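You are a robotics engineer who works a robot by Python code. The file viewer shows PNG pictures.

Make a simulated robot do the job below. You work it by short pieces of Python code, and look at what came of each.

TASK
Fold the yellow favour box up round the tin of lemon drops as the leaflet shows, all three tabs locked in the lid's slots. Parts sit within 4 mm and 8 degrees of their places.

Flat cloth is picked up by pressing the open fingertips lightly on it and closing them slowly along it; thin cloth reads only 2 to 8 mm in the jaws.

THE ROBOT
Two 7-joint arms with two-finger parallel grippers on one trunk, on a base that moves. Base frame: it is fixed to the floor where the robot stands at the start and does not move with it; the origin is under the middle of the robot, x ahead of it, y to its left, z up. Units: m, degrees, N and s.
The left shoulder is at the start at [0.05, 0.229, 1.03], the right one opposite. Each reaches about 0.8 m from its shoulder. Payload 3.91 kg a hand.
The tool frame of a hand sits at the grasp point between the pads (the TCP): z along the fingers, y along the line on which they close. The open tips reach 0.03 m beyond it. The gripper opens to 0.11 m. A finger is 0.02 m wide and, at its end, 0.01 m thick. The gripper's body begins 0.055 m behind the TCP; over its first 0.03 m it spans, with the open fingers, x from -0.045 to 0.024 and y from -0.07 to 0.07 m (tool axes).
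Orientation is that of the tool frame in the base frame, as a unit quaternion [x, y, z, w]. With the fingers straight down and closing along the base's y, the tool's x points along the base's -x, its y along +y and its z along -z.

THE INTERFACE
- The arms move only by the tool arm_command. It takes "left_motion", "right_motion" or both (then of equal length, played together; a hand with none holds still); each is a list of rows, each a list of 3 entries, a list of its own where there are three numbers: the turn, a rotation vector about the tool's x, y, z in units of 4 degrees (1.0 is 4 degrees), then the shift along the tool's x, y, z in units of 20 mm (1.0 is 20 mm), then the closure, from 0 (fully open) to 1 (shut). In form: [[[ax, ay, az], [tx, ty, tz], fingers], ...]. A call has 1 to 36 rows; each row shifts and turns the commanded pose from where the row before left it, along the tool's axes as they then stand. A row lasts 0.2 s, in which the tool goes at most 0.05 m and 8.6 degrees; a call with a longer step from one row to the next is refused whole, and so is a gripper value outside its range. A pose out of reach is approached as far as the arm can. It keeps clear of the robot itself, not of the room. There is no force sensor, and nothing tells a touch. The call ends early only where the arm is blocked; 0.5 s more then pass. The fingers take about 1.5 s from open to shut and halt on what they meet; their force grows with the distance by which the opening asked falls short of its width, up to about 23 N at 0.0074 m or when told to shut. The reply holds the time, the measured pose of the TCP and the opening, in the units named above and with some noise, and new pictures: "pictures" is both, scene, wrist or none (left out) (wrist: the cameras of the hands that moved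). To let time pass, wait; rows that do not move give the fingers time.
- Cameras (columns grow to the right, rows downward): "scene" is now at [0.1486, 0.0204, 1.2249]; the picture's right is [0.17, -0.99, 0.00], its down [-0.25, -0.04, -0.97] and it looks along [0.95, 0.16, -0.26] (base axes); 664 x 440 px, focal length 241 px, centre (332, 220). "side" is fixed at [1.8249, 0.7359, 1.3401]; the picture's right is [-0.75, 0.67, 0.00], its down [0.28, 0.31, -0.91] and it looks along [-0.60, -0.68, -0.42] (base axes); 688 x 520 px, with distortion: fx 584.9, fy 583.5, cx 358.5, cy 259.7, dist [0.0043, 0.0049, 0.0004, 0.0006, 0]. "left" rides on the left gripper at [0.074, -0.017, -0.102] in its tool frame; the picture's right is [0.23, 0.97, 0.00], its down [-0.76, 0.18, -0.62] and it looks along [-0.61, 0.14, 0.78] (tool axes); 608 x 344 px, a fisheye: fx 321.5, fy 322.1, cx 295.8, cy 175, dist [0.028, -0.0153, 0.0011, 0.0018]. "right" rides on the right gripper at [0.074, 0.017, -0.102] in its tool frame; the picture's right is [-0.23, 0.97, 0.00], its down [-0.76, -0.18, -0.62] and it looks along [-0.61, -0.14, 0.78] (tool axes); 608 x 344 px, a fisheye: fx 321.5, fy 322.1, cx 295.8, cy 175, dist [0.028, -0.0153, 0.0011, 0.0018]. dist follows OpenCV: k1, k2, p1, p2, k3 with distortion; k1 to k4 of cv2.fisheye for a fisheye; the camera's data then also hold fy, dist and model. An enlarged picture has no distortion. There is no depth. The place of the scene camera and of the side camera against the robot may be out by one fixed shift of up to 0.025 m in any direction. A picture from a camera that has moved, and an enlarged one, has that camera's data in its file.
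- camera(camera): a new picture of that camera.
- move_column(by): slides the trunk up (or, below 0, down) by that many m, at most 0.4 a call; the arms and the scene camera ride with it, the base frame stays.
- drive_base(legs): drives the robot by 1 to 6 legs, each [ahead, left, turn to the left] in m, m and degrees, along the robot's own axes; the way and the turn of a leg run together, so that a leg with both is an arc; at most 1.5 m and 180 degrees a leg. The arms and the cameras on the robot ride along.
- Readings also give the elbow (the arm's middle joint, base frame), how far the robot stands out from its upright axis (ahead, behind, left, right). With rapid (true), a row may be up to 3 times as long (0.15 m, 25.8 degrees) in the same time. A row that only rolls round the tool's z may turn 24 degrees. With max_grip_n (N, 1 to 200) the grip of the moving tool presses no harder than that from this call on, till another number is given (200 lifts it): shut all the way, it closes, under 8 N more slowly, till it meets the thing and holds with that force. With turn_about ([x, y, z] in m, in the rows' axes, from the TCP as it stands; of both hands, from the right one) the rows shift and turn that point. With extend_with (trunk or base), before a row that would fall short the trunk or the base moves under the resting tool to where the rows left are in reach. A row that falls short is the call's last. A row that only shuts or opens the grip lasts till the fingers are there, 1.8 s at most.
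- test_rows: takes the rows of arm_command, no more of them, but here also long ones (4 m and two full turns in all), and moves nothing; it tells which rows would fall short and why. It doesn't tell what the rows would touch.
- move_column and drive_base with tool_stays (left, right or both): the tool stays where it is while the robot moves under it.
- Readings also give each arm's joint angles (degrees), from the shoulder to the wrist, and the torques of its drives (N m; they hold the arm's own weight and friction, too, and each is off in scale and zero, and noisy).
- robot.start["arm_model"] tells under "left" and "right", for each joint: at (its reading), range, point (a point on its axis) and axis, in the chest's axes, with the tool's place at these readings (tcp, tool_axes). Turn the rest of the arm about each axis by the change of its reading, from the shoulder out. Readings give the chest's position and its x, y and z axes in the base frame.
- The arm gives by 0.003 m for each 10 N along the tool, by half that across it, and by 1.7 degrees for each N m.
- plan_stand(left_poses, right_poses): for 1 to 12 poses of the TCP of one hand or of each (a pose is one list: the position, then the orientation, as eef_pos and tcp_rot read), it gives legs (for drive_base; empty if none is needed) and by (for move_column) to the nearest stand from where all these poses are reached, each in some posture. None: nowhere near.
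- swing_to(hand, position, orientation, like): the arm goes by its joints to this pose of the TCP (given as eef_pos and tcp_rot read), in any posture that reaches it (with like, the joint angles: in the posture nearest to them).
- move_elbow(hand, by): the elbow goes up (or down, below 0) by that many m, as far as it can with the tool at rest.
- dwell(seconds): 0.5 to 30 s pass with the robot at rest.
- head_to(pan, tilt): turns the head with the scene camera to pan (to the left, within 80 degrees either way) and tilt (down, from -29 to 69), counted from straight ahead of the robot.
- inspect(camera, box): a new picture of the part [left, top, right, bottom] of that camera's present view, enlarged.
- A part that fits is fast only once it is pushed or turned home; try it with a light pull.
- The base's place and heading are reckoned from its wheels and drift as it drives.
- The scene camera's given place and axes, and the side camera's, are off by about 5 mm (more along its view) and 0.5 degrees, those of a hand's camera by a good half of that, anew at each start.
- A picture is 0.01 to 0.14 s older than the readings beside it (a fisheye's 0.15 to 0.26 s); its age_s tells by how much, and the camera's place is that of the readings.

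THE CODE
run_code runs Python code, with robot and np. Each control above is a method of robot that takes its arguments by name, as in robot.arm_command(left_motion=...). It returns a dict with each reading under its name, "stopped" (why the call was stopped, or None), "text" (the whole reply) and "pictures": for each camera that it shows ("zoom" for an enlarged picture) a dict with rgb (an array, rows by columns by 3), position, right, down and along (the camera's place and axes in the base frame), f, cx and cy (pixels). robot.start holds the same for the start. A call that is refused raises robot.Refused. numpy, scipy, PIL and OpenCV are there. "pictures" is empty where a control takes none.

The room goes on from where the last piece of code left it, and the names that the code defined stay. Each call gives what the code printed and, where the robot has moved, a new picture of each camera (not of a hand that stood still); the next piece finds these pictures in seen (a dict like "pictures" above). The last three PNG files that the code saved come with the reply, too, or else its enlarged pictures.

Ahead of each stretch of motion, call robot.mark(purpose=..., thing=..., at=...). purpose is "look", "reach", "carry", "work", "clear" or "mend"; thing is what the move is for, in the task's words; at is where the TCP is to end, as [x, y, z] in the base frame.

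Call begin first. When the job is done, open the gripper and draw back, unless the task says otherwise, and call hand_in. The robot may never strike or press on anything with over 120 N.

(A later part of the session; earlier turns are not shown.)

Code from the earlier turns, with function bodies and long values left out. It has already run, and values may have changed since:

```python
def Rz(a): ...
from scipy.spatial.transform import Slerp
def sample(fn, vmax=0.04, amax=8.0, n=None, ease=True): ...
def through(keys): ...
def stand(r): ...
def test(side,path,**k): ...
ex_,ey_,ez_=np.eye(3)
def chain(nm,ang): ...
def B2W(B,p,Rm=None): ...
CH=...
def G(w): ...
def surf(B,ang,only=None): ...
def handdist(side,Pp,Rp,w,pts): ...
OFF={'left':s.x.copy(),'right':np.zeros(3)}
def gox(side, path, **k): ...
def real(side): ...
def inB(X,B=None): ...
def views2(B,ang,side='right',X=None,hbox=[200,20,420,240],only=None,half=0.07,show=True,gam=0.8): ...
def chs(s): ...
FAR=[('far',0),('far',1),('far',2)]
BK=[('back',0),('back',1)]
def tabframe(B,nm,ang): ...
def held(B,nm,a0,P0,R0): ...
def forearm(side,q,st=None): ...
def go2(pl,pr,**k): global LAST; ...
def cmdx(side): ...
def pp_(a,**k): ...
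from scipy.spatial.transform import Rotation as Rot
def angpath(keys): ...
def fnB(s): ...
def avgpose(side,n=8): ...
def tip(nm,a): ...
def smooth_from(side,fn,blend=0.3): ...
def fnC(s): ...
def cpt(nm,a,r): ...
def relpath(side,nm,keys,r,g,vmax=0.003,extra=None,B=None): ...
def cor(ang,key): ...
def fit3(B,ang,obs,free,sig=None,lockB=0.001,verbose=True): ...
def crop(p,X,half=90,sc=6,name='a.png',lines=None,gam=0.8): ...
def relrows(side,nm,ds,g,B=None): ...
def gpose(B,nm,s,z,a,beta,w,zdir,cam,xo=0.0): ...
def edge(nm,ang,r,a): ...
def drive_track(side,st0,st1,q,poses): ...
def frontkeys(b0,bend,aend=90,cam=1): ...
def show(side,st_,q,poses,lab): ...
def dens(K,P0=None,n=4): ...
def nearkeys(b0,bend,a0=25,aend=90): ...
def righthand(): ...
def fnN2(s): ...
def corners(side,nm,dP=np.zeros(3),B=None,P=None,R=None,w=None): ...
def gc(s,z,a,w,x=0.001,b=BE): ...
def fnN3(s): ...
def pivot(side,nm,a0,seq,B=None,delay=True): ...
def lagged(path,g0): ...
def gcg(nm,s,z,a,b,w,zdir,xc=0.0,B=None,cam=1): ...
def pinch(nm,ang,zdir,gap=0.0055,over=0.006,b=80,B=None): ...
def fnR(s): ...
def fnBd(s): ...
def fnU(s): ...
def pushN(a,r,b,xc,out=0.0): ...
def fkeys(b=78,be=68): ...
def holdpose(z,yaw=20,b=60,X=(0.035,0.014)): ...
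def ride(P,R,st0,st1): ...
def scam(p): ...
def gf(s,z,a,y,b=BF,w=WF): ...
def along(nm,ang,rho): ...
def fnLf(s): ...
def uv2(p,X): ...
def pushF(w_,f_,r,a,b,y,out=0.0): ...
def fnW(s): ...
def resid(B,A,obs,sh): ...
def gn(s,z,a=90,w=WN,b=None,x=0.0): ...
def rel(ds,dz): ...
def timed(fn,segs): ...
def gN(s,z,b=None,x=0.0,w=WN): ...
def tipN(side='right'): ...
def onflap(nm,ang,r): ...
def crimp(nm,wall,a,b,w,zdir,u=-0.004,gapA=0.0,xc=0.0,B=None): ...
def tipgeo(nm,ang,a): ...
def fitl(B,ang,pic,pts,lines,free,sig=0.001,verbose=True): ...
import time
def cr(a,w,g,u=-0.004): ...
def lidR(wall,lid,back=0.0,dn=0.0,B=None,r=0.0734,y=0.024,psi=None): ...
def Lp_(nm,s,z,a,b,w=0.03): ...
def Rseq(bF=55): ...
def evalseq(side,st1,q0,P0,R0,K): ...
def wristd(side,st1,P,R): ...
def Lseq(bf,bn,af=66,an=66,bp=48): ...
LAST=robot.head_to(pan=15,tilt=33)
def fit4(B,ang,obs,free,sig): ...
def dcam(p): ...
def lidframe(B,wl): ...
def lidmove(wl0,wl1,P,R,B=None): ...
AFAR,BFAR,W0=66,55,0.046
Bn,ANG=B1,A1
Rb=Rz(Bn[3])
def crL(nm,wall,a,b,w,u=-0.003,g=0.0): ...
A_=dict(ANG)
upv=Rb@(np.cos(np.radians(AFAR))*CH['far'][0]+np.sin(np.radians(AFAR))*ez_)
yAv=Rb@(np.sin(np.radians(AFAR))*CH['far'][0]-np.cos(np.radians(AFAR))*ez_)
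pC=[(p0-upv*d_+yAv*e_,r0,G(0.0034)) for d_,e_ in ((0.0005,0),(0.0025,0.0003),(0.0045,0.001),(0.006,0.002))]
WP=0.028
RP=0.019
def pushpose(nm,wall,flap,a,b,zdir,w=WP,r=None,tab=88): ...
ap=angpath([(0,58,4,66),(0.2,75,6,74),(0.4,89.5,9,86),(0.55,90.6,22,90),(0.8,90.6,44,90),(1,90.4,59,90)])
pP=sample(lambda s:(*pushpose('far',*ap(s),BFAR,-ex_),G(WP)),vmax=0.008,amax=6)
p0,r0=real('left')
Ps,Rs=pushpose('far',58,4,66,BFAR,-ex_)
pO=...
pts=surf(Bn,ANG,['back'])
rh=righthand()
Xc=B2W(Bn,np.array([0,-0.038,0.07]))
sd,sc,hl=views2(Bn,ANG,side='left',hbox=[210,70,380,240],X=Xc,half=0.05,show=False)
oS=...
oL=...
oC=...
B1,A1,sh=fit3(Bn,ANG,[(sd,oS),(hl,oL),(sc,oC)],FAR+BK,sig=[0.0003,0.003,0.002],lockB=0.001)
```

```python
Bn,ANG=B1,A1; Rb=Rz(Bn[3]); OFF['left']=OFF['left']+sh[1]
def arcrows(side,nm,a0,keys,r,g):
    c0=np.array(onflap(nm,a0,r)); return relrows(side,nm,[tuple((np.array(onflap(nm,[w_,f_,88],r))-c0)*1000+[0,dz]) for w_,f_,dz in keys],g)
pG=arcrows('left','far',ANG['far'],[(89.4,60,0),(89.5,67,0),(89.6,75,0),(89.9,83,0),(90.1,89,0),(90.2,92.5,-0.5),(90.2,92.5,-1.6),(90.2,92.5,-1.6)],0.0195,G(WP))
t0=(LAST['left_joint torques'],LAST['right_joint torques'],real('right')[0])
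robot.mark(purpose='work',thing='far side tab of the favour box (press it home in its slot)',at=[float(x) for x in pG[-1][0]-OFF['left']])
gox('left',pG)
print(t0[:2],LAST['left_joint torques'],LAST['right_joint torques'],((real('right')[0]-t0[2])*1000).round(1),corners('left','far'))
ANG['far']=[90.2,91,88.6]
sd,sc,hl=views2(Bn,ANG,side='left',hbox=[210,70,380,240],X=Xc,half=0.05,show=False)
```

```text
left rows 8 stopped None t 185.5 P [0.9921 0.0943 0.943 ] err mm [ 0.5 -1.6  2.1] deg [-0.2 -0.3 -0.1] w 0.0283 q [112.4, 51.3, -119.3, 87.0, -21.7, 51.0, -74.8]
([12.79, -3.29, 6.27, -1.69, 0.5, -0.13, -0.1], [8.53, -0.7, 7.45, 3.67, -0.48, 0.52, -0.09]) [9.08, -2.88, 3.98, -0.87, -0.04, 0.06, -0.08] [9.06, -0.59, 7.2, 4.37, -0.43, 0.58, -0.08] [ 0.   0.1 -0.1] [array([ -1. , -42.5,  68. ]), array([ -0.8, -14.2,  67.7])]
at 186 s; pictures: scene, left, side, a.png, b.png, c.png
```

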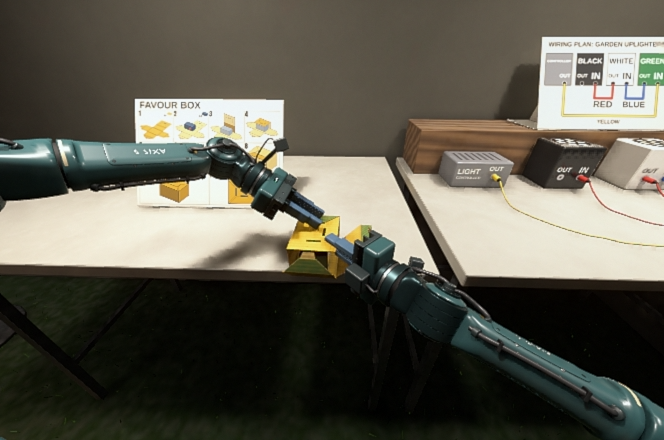

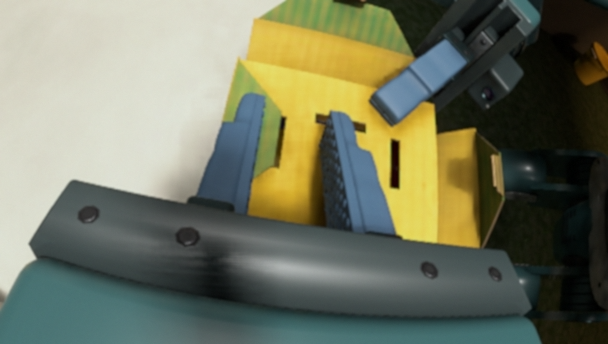

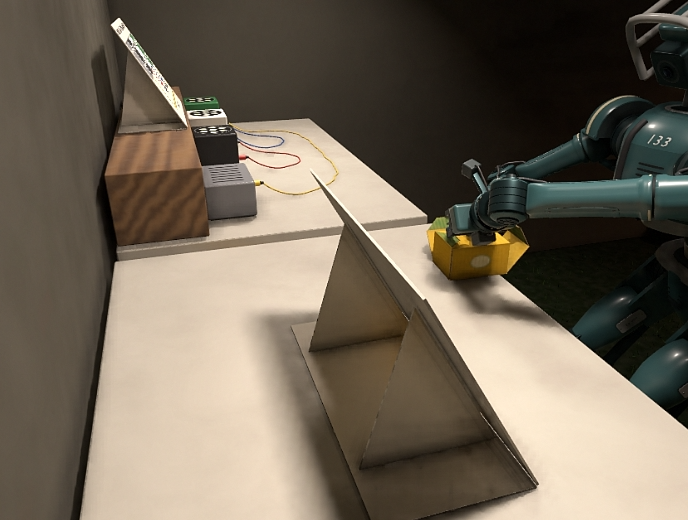

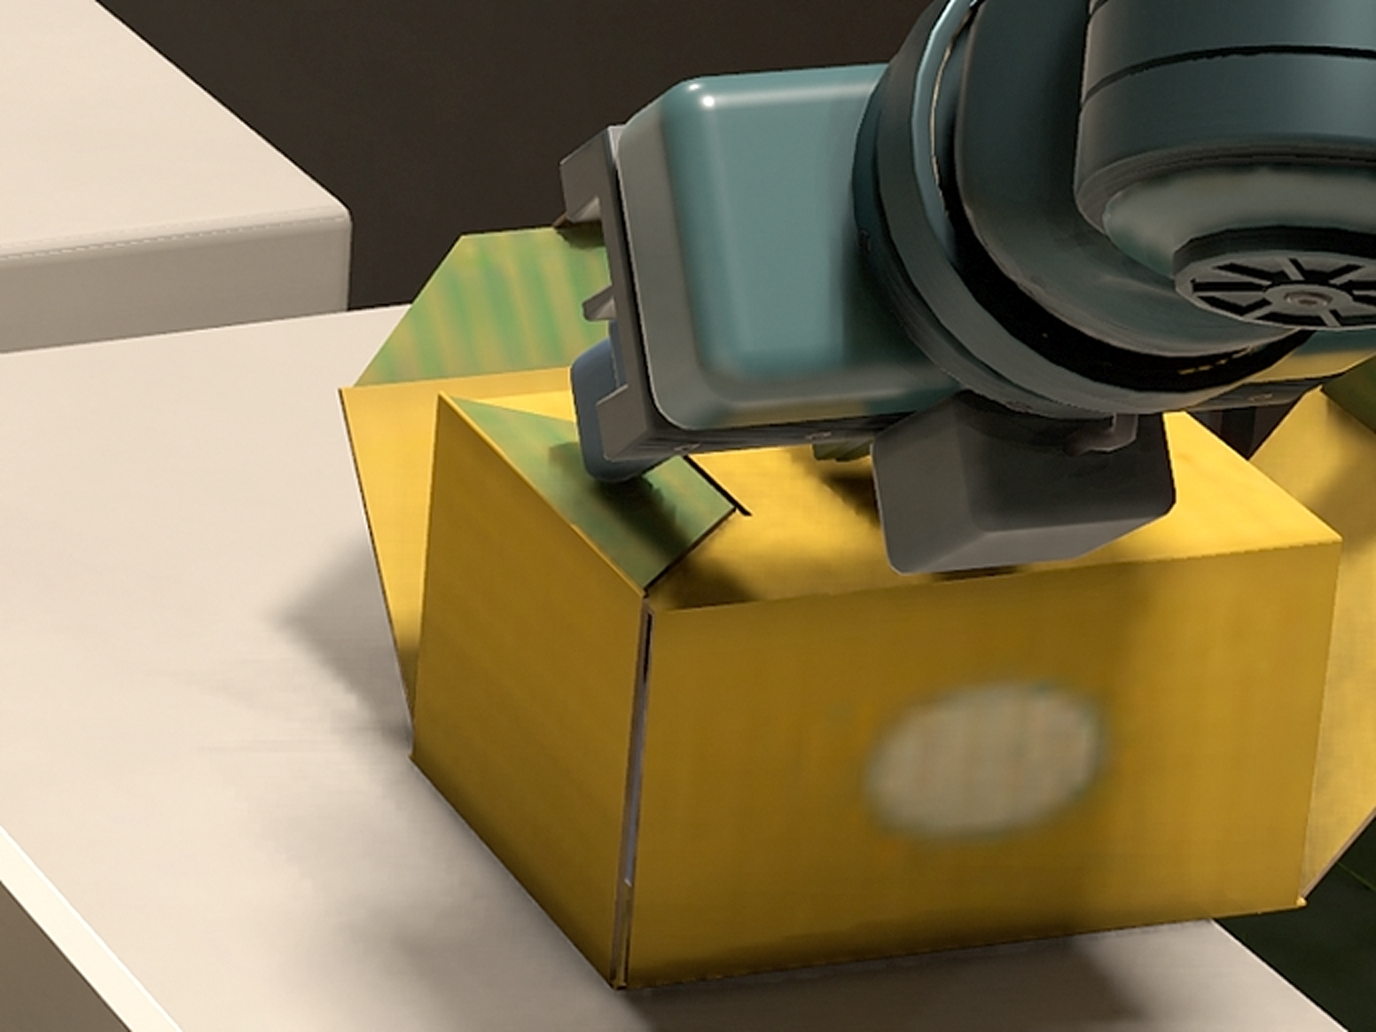

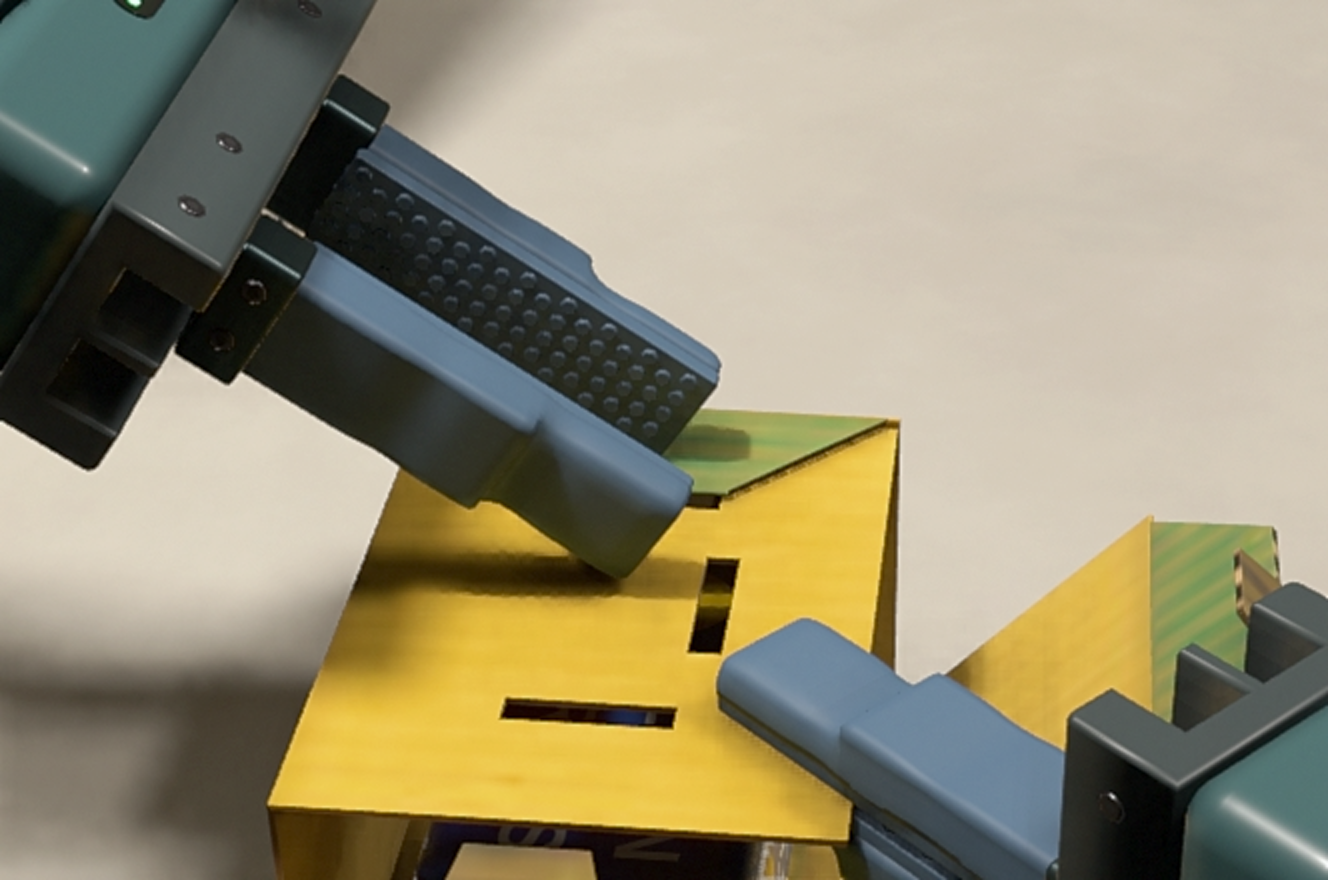

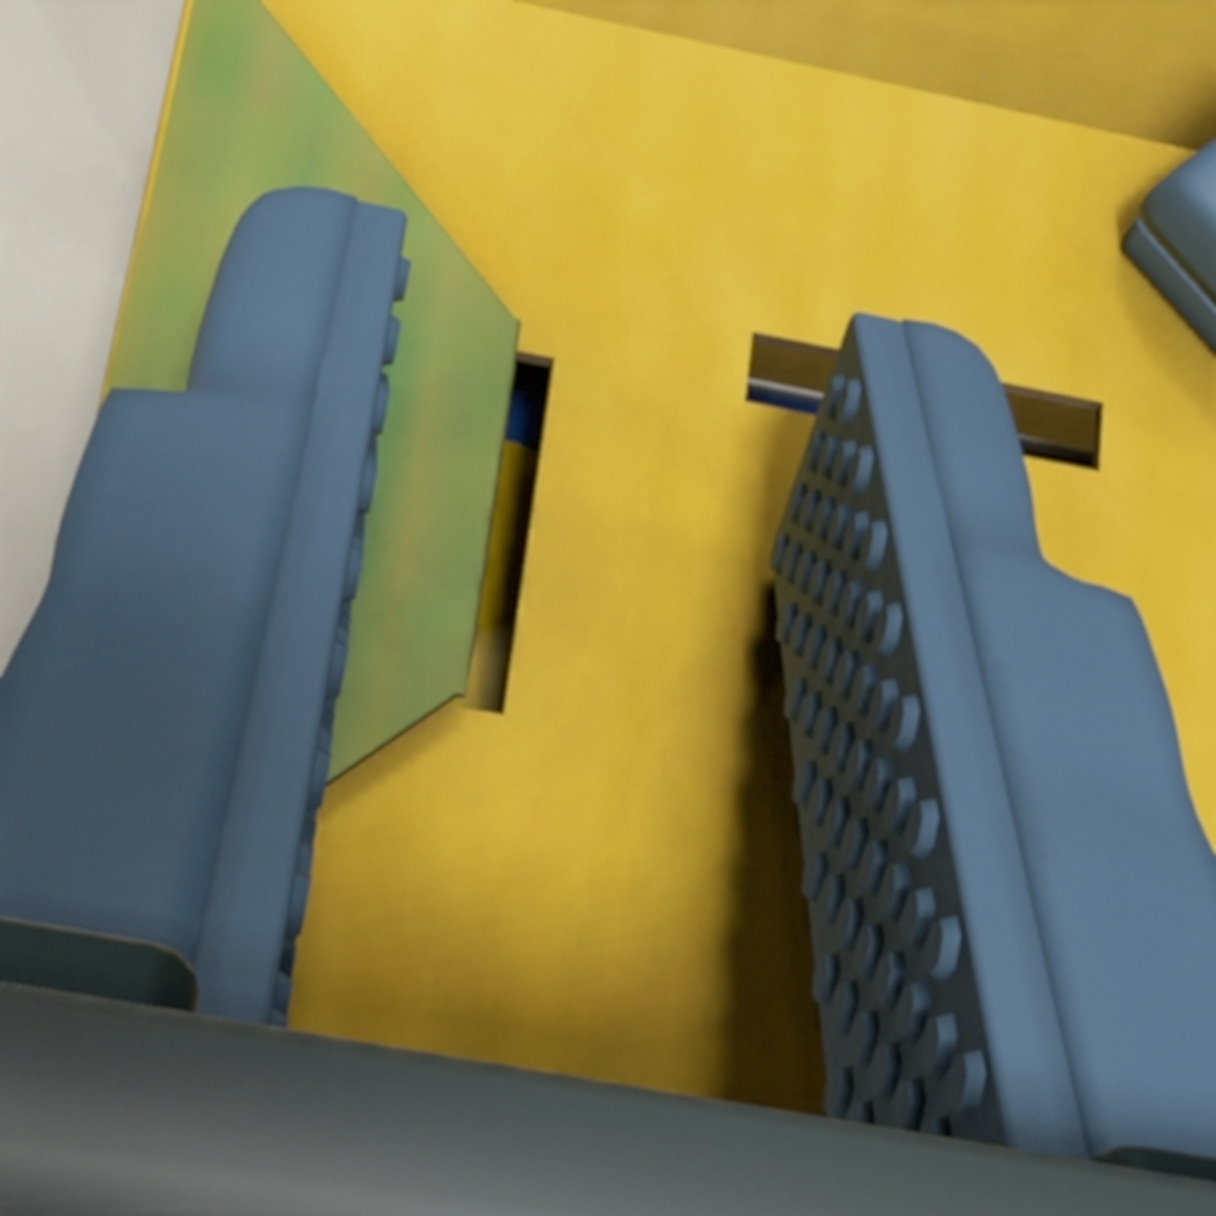

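```python
oS={('base',1):(618,988),('base',0):(1303,904),('base',2):(411,757),('back1',3,'o'):(653,613),('back1',0,'o'):(1340,541),('far0',1,'m'):(646,594),('far0',2,'m'):(442,394),('far1',1,'o'):(737,507),('sf',0):(751,515),('front0',1,'m'):(340,389)}
oL={('far1',2,'o'):(518,322),('far1',1,'o'):(463,694),('sf',0):(503,713),('sf',1):(554,359),('sF',1):(754,332),('sF',0):(746,400),('sF',2):(1103,403),('sF',3):(1099,469)}
oC={('far1',2,'o'):(727,492),('far0',2,'m'):(899,420),('sf',1):(719,508),('back1',0,'o'):(268,805),('back1',1,'o'):(849,840),('sn',0):(505,698),('sn',2):(673,727)}
B1,A1,sh=fit3(Bn,ANG,[(sd,oS),(hl,oL),(sc,oC)],FAR[:2]+BK,sig=[0.0003,0.003,0.002],lockB=0.001)
print(np.array(chain('far',A1['far'])[0])*1000, corners('left','far',sh[1],B1))
crop(sd,B2W(Bn,np.array([0.012,-0.036,0.066])),half=45,sc=12,name='a.png',gam=0.7)
crop(sc,B2W(Bn,np.array([-0.018,-0.038,0.066])),half=55,sc=10,name='b.png',gam=0.7)
```

```text
B [ 0.959   0.0893  0.8492 63.0185] {'back': [89.5, 90.7], 'front': [46.2, -3.4, 87.0], 'near': [51.7, 50.3, 56.0], 'far': [91.5, 89.0, 88.6]} maxres 2.5 shift(box) [[-0.0, 0.0, -0.1], [1.3, 1.0, 0.7], [1.3, -1.4, -0.5]]
[[ -0.     -60.7     -0.6   ]
 [  0.     -58.9027  67.2762]
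 [  0.     -31.9038  67.0284]
 [  0.     -31.7238  55.2297]] [array([  0.1, -40.7,  68.7]), array([  0.3, -12.4,  68.4])]
origin 308 211
origin 316 184
at 186 s; pictures: a.png, b.png
```

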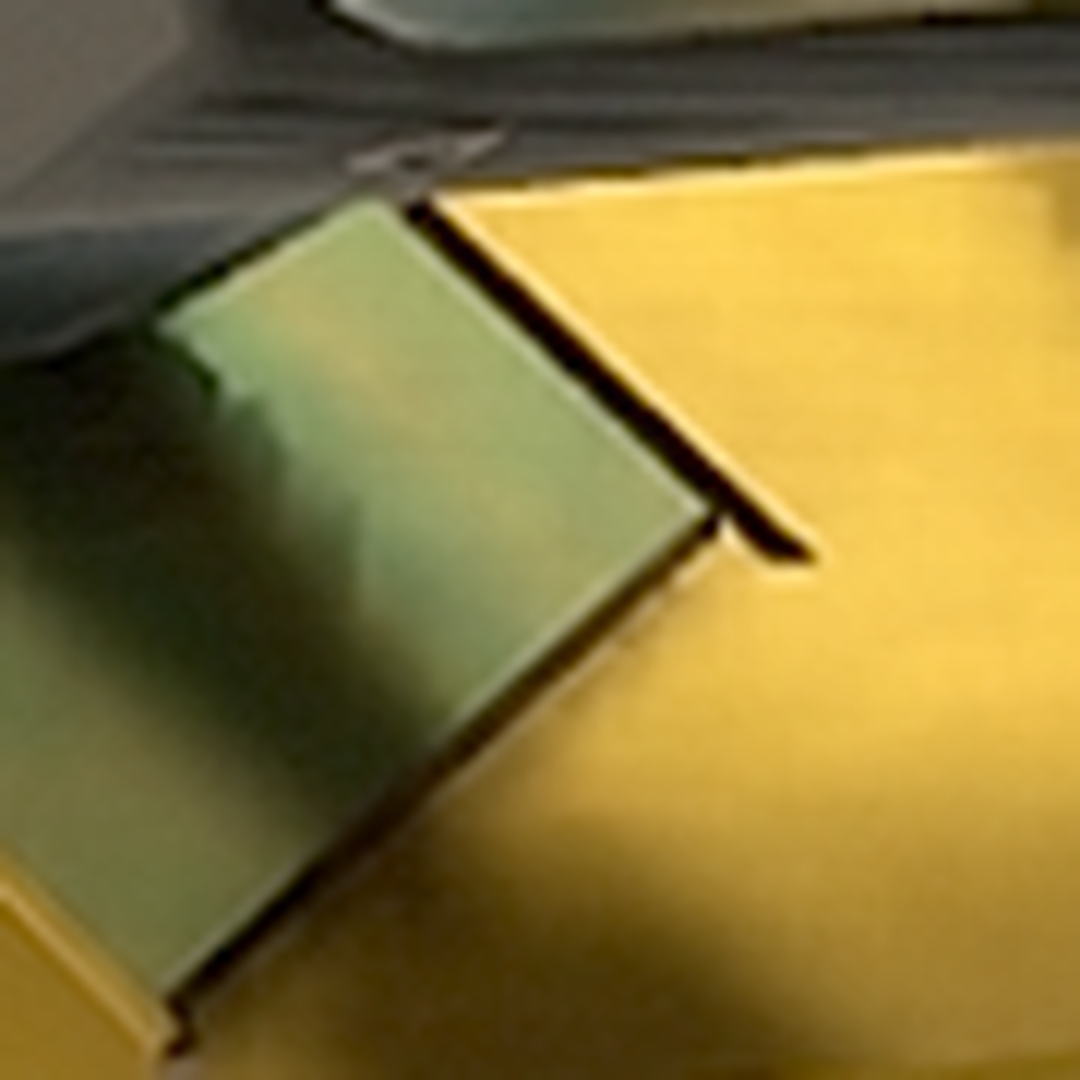

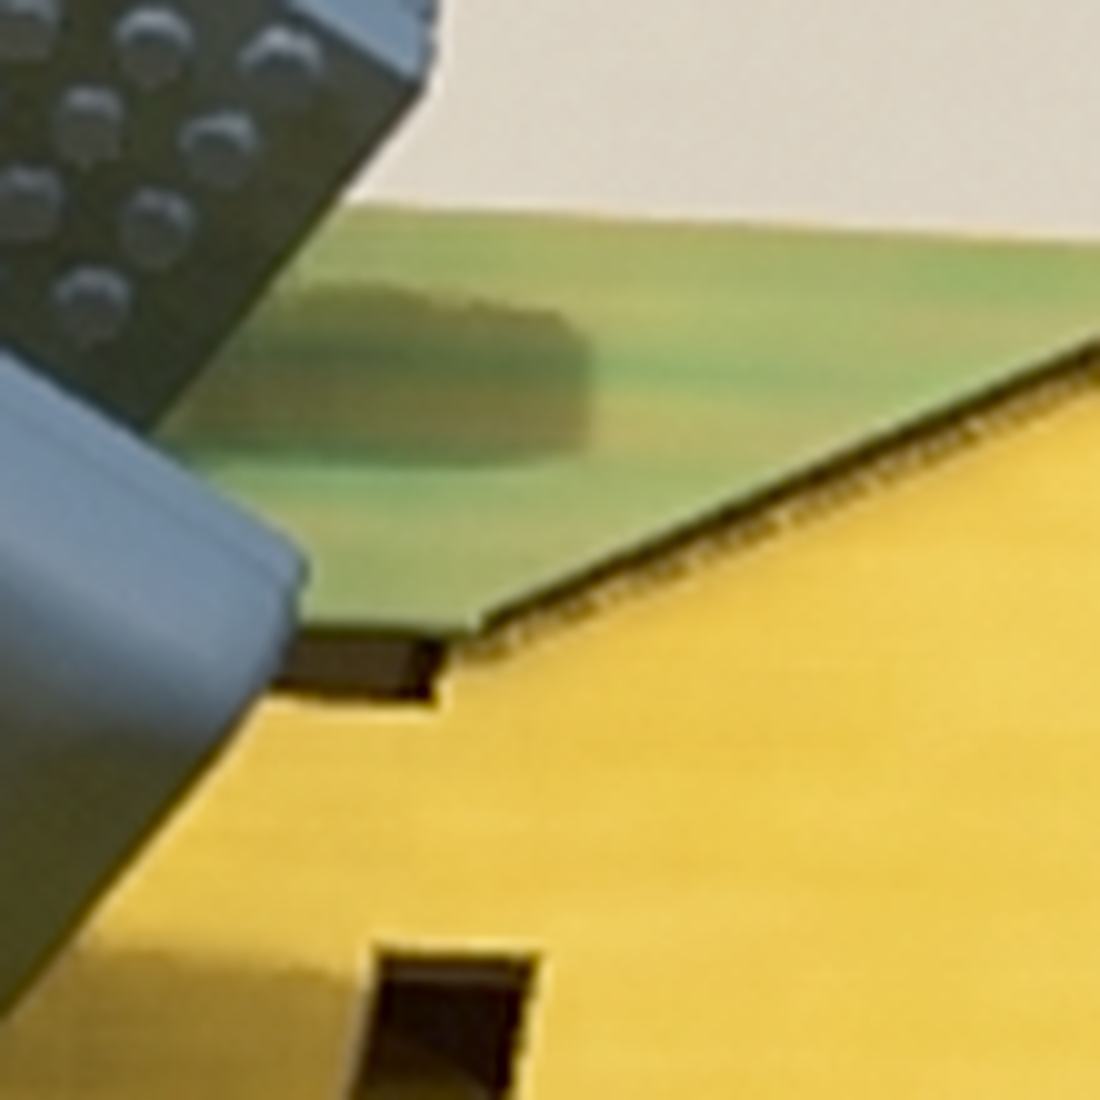

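```python
sdP,scP=sd,sc
pI=relrows('left','far',[(0,3.5),(0,8)],G(WP))
p0,r0=real('left')
pI=[(p+ez_*0.002,r_,g) for p,r_,g in pI]
robot.mark(purpose='clear',thing='far side flap of the favour box',at=[float(x) for x in pI[-1][0]-OFF['left']])
gox('left',pI)
print(LAST['left_joint torques'],LAST['right_joint torques'],corners('left','far'))
sd,sc,hl=views2(Bn,ANG,side='left',hbox=[210,70,380,240],X=Xc,half=0.05,show=False)
crop(sd,B2W(Bn,np.array([0.012,-0.036,0.066])),half=45,sc=12,name='a.png',gam=0.7)
crop(sc,B2W(Bn,np.array([-0.018,-0.038,0.066])),half=55,sc=10,name='b.png',gam=0.7)
```

```text
left rows 2 stopped None t 186.4 P [0.9912 0.0949 0.9506] err mm [-0.9  0.6 -2.4] deg [0.3 0.2 0.2] w 0.0283 q [113.4, 51.2, -119.2, 86.9, -22.0, 51.8, -73.5]
[12.43, -2.75, 6.68, -1.9, 0.53, -0.21, -0.15] [8.85, -0.26, 7.43, 4.14, -0.42, 0.52, -0.07] [array([ -0.8, -41.3,  75.5]), array([ -0.6, -13. ,  75.3])]
origin 308 211
origin 316 184
at 186 s; pictures: scene, left, side, c.png, a.png, b.png
```

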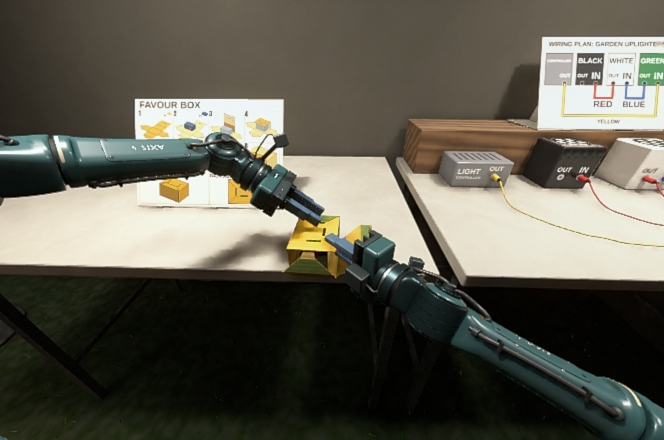

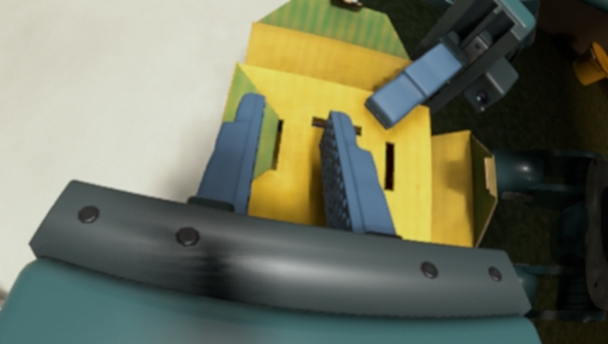

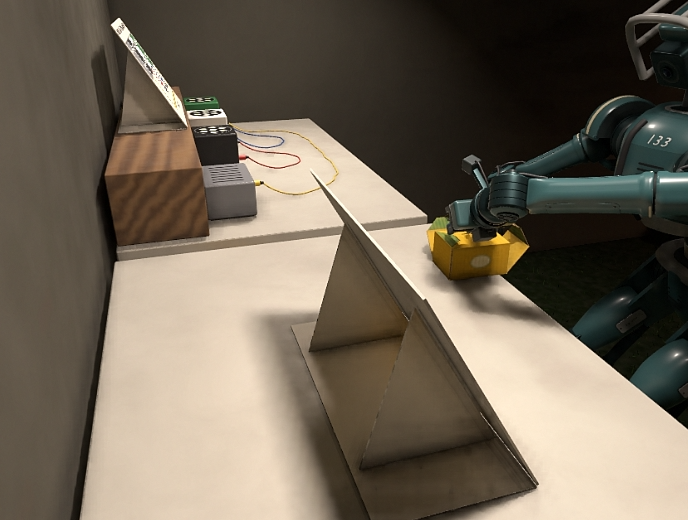

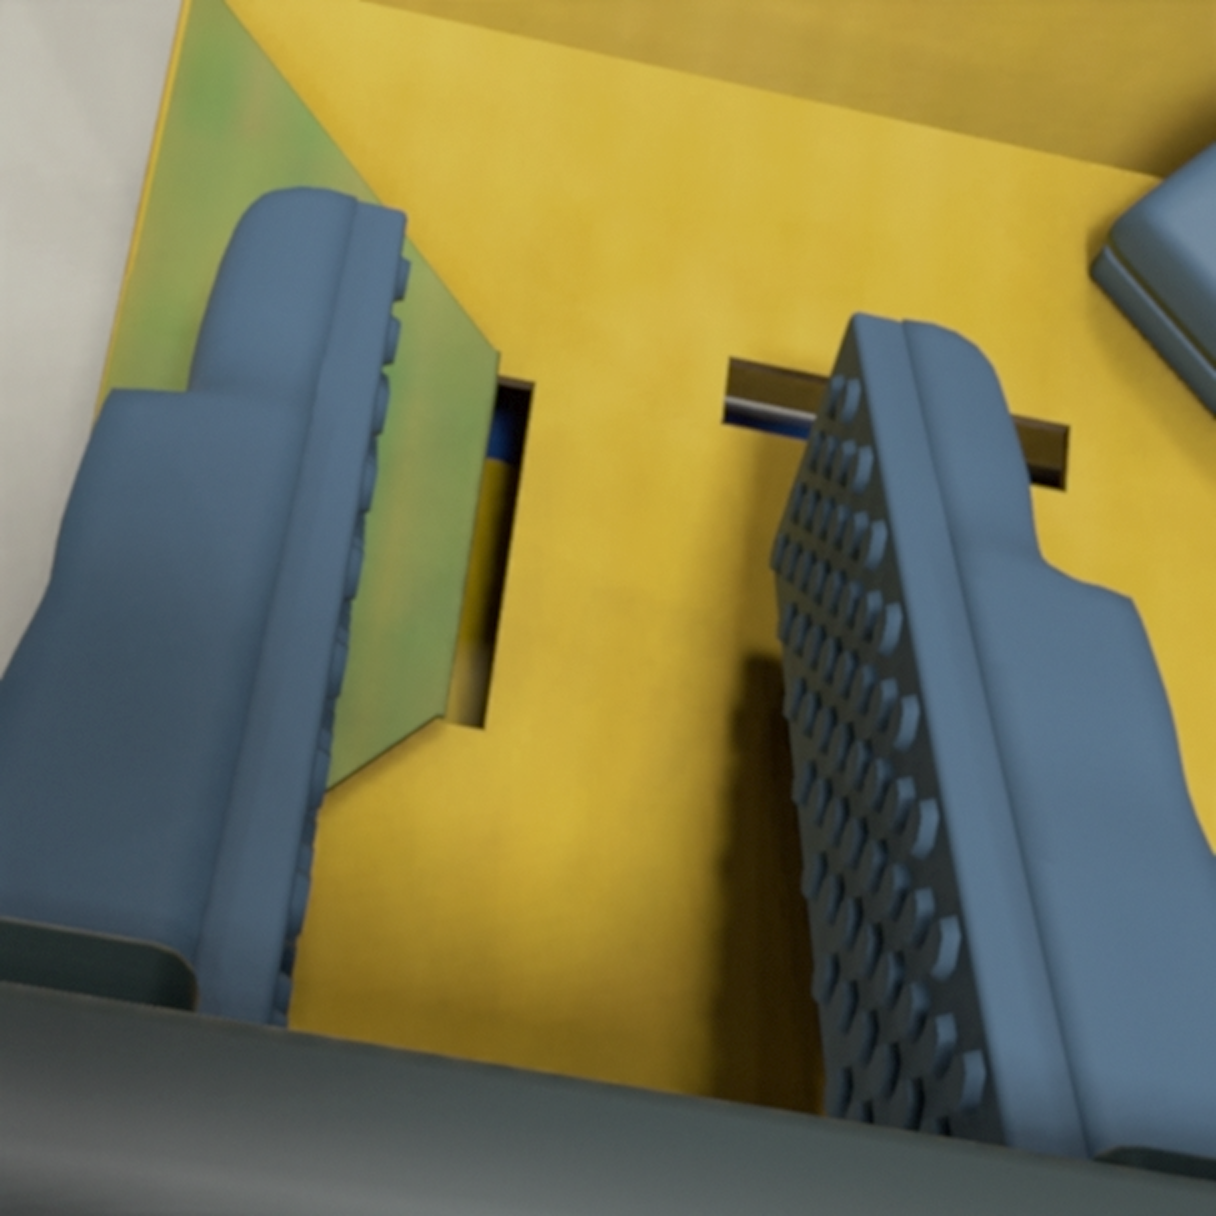

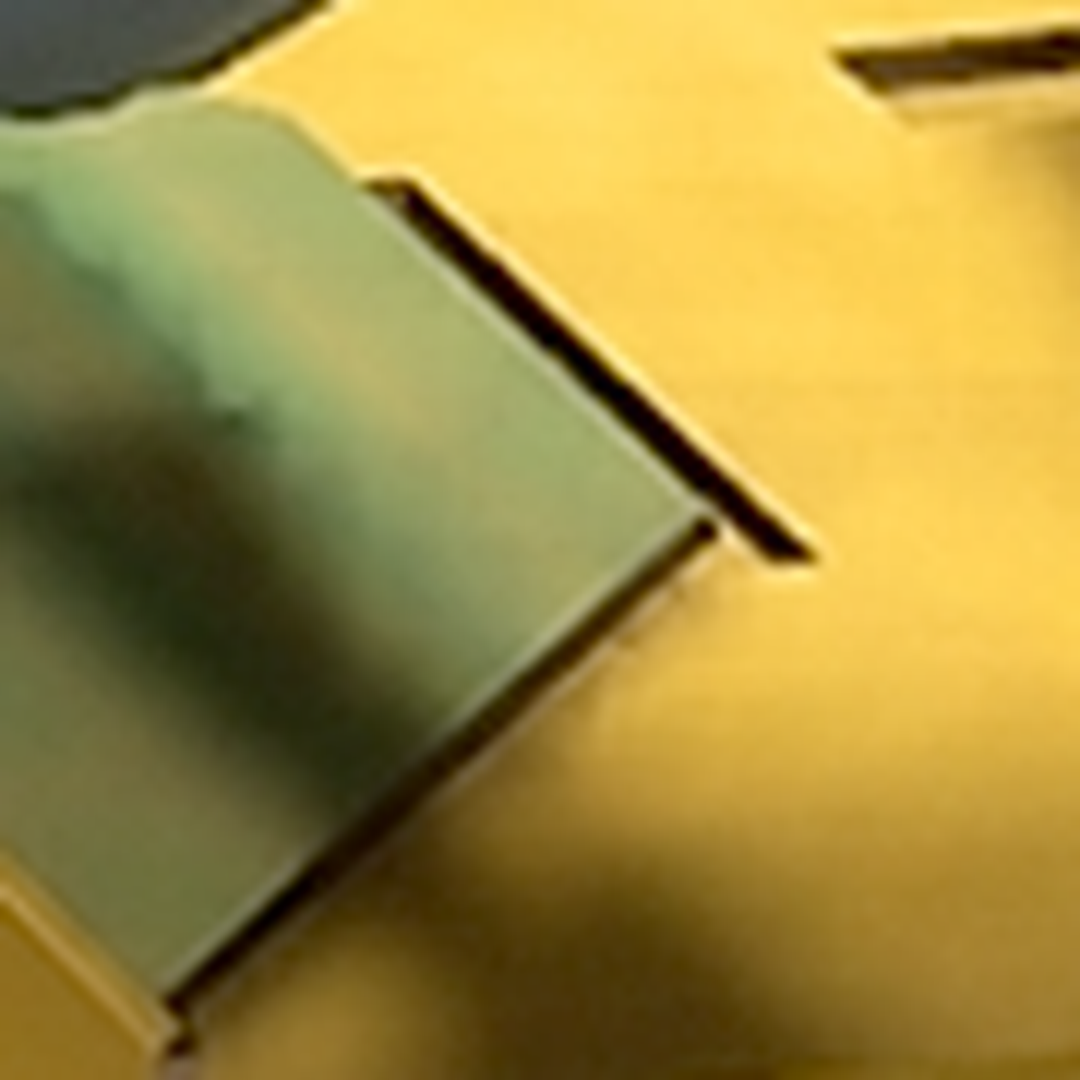

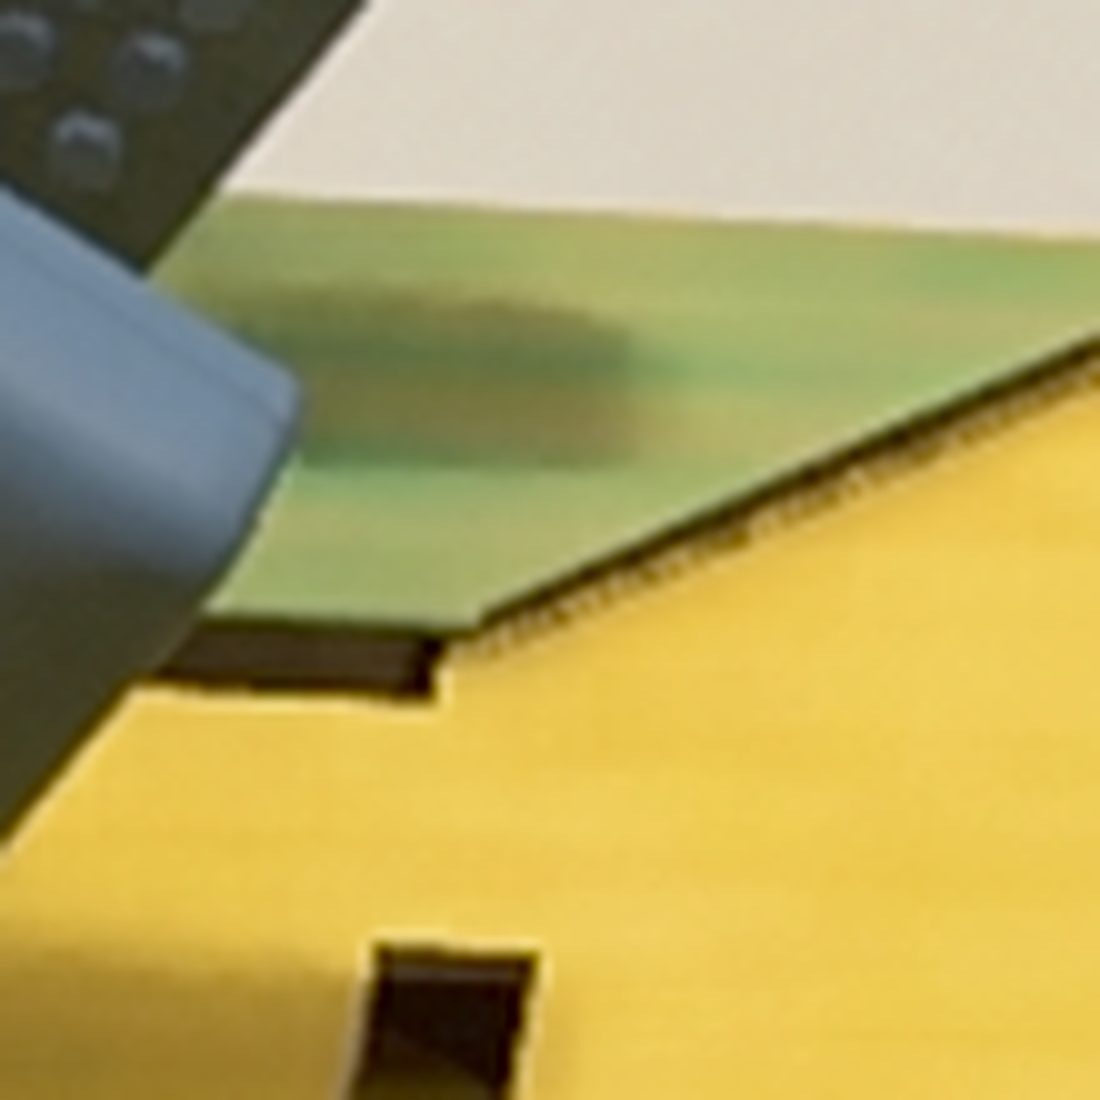

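```python
ANG['far']=[91,89.3,88.6]; ANG['back']=[89.6,90.6]
OFF['left']=OFF['left']-Rb@np.array([-0.0002,-0.0012,0.0005])
AN,BNN,W0=62,65,0.0443
print(tipgeo('near',ANG['near'],AN),tipgeo('near',[70,50.3,56],AN))
PL,RL=real('left')
Pe,Re=crimp('near',ANG['near'][0],AN,BNN,W0,-ex_,u=-0.002,gapA=0.007)
upv=Rb@(np.cos(np.radians(AN))*CH['near'][0]+np.sin(np.radians(AN))*ez_); yAv=Rb@(np.sin(np.radians(AN))*CH['near'][0]-np.cos(np.radians(AN))*ez_)
sl=Slerp([0,1],Rot.from_matrix([RL,Re])); Ps=Pe+upv*0.007
keys=[(0,PL,RL,G(W0)),(0.22,B2W(Bn,np.array([0.030,0.005,0.120])),sl(0.2).as_matrix(),G(W0)),(0.58,B2W(Bn,np.array([0.040,0.082,0.127])),sl(0.85).as_matrix(),G(W0)),(0.80,Pe+upv*0.028+Rb@ex_*0.016,Re,G(W0)),(1,Ps,Re,G(W0))]
pl=sample(through(keys),vmax=0.022,amax=7)
ptsA=surf(Bn,ANG); rh=righthand()
for i,(p,r_,g) in enumerate(pl): print(inB(p)[0],handdist('left',p,r_,W0,ptsA),min(handdist('left',p,r_,W0,rh).values()))
later=[crimp('near',70,AN,BNN,w_,-ex_,u=-0.003) for w_ in (0.044,0.004)]+[pushpose('near',*k,-ex_) for k in ((60,4,62,65),(75,6,74,62),(89.5,9,86,55),(90.6,44,90,48),(90,90,90,46))]
print([(min(handdist('left',p,r_,w_,surf(Bn,ANG,['back','far'])).values()),min(handdist('left',p,r_,w_,rh).values())) for (p,r_),w_ in zip(later,[0.044,0.004]+[WP]*5)])
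Q=show('left',stand(LAST),LAST['left_joint angles'],[(p-OFF['left'],r_) for p,r_,g in pl]+[(p-OFF['left'],r_) for p,r_ in dens(later,n=2)],'L'); print(Q[::2].round().astype(int))
test('left',[(p-OFF['left'],r_,g) for p,r_,g in pl]+[(p-OFF['left'],r_,G(WP)) for p,r_ in later])
```

```text
[[17.4, 20.7], [29.1, 19.4]] [[23.0, 14.2], [33.7, 9.3]]
[ 21.9 -18.9 106.9] {'body': 58.8, 'cam': 145.8, 'f+': 16.5, 'f-': 16.0} 30.9
[ 27.9  -2.3 117.7] {'body': 68.7, 'cam': 157.2, 'f+': 26.0, 'f-': 28.2} 35.7
[ 32.8  17.3 122.1] {'body': 73.1, 'cam': 160.9, 'f+': 28.5, 'f-': 37.2} 41.8
[ 36.1  37.6 124.5] {'body': 74.9, 'cam': 160.4, 'f+': 25.1, 'f-': 42.3} 50.2
[ 38.5  58.1 126.1] {'body': 77.2, 'cam': 159.6, 'f+': 14.2, 'f-': 46.5} 54.4
[ 39.9  78.7 127. ] {'body': 80.7, 'cam': 160.6, 'f+': 15.4, 'f-': 49.0} 60.7
[ 39.7  97.8 120.3] {'body': 78.5, 'cam': 158.1, 'f+': 17.0, 'f-': 33.1} 63.5
[ 39.  111.5 105. ] {'body': 72.2, 'cam': 150.3, 'f+': 23.3, 'f-': 15.3} 63.1
[ 30.5 107.5  88.3] {'body': 57.2, 'cam': 131.7, 'f+': 15.6, 'f-': 5.7} 49.6
[ 23.  102.5  83.1] {'body': 47.5, 'cam': 121.9, 'f+': 9.6, 'f-': 7.6} 40.3
[(16.4, 26.4), (11.9, 45.6), (30.4, 48.9), (27.1, 33.8), (21.8, 27.2), (17.0, 25.1), (3.9, 16.5)]
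L margin [44, 66, 19, 15, 124, 64, 79] min|j6| 22.0 maxstep 7.0 fore 122.0 end [125, 53, -128, 101, -32, 47, -60]
[[ 115   53 -119   90  -23   51  -74]
 [ 119   62 -120  102  -27   45  -75]
 [ 121   71 -120  115  -32   37  -78]
 [ 122   79 -121  126  -38   31  -81]
 [ 117   79 -123  128  -38   23  -89]
 [ 113   74 -120  123  -32   23  -93]
 [ 116   76 -122  126  -36   23  -90]
 [ 120   73 -123  123  -35   27  -81]
 [ 123   66 -124  114  -32   37  -70]
 [ 125   58 -126  105  -30   45  -63]
 [ 125   53 -128  102  -31   47  -60]]
every row is in reach
at 186 s; pictures: scene, side
```

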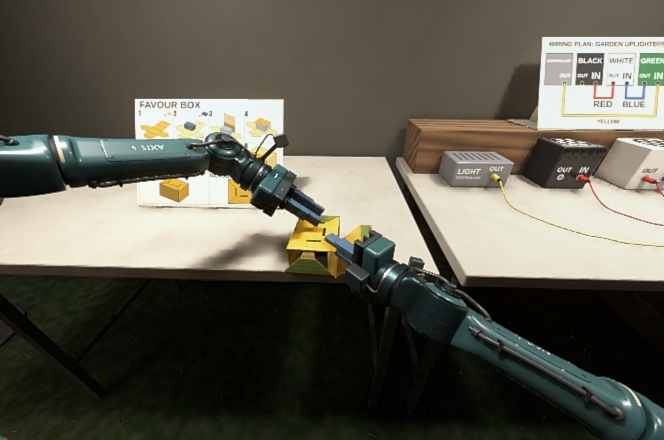

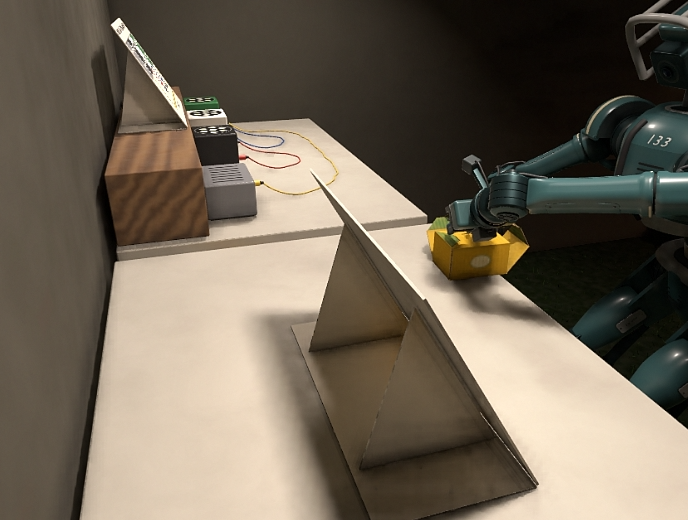

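```python
Ps=Pe+upv*0.008
keys=[(0,PL,RL,G(W0)),(0.22,B2W(Bn,np.array([0.030,0.005,0.120])),sl(0.2).as_matrix(),G(W0)),(0.56,B2W(Bn,np.array([0.038,0.082,0.127])),sl(0.85).as_matrix(),G(W0)),(0.78,Pe+upv*0.031+Rb@ex_*0.010,Re,G(W0)),(1,Ps,Re,G(W0))]
pl=sample(through(keys),vmax=0.022,amax=7)
print([min(handdist('left',p,r_,W0,ptsA).values()) for p,r_,g in pl])
robot.mark(purpose='mend',thing='near side tab of the favour box',at=[float(x) for x in Ps-OFF['left']])
gox('left',pl)
Xc=B2W(Bn,np.array([0,0.05,0.06]))
sd,sc,hl=views2(Bn,ANG,side='left',hbox=[190,40,420,270],X=Xc,half=0.09,show=True)
```

```text
[16.0, 25.9, 28.5, 25.6, 14.0, 15.0, 17.5, 16.7, 4.9, 7.6]
left rows 10 stopped None t 188.9 P [0.8793 0.157  0.9323] err mm [ 1.  -0.2 -2.1] deg [ 0.3 -0.2 -0.1] w 0.0443 q [113.1, 77.0, -120.7, 127.5, -38.3, 21.8, -88.3]
at 189 s; pictures: scene, left, side, a.png, b.png, c.png
```

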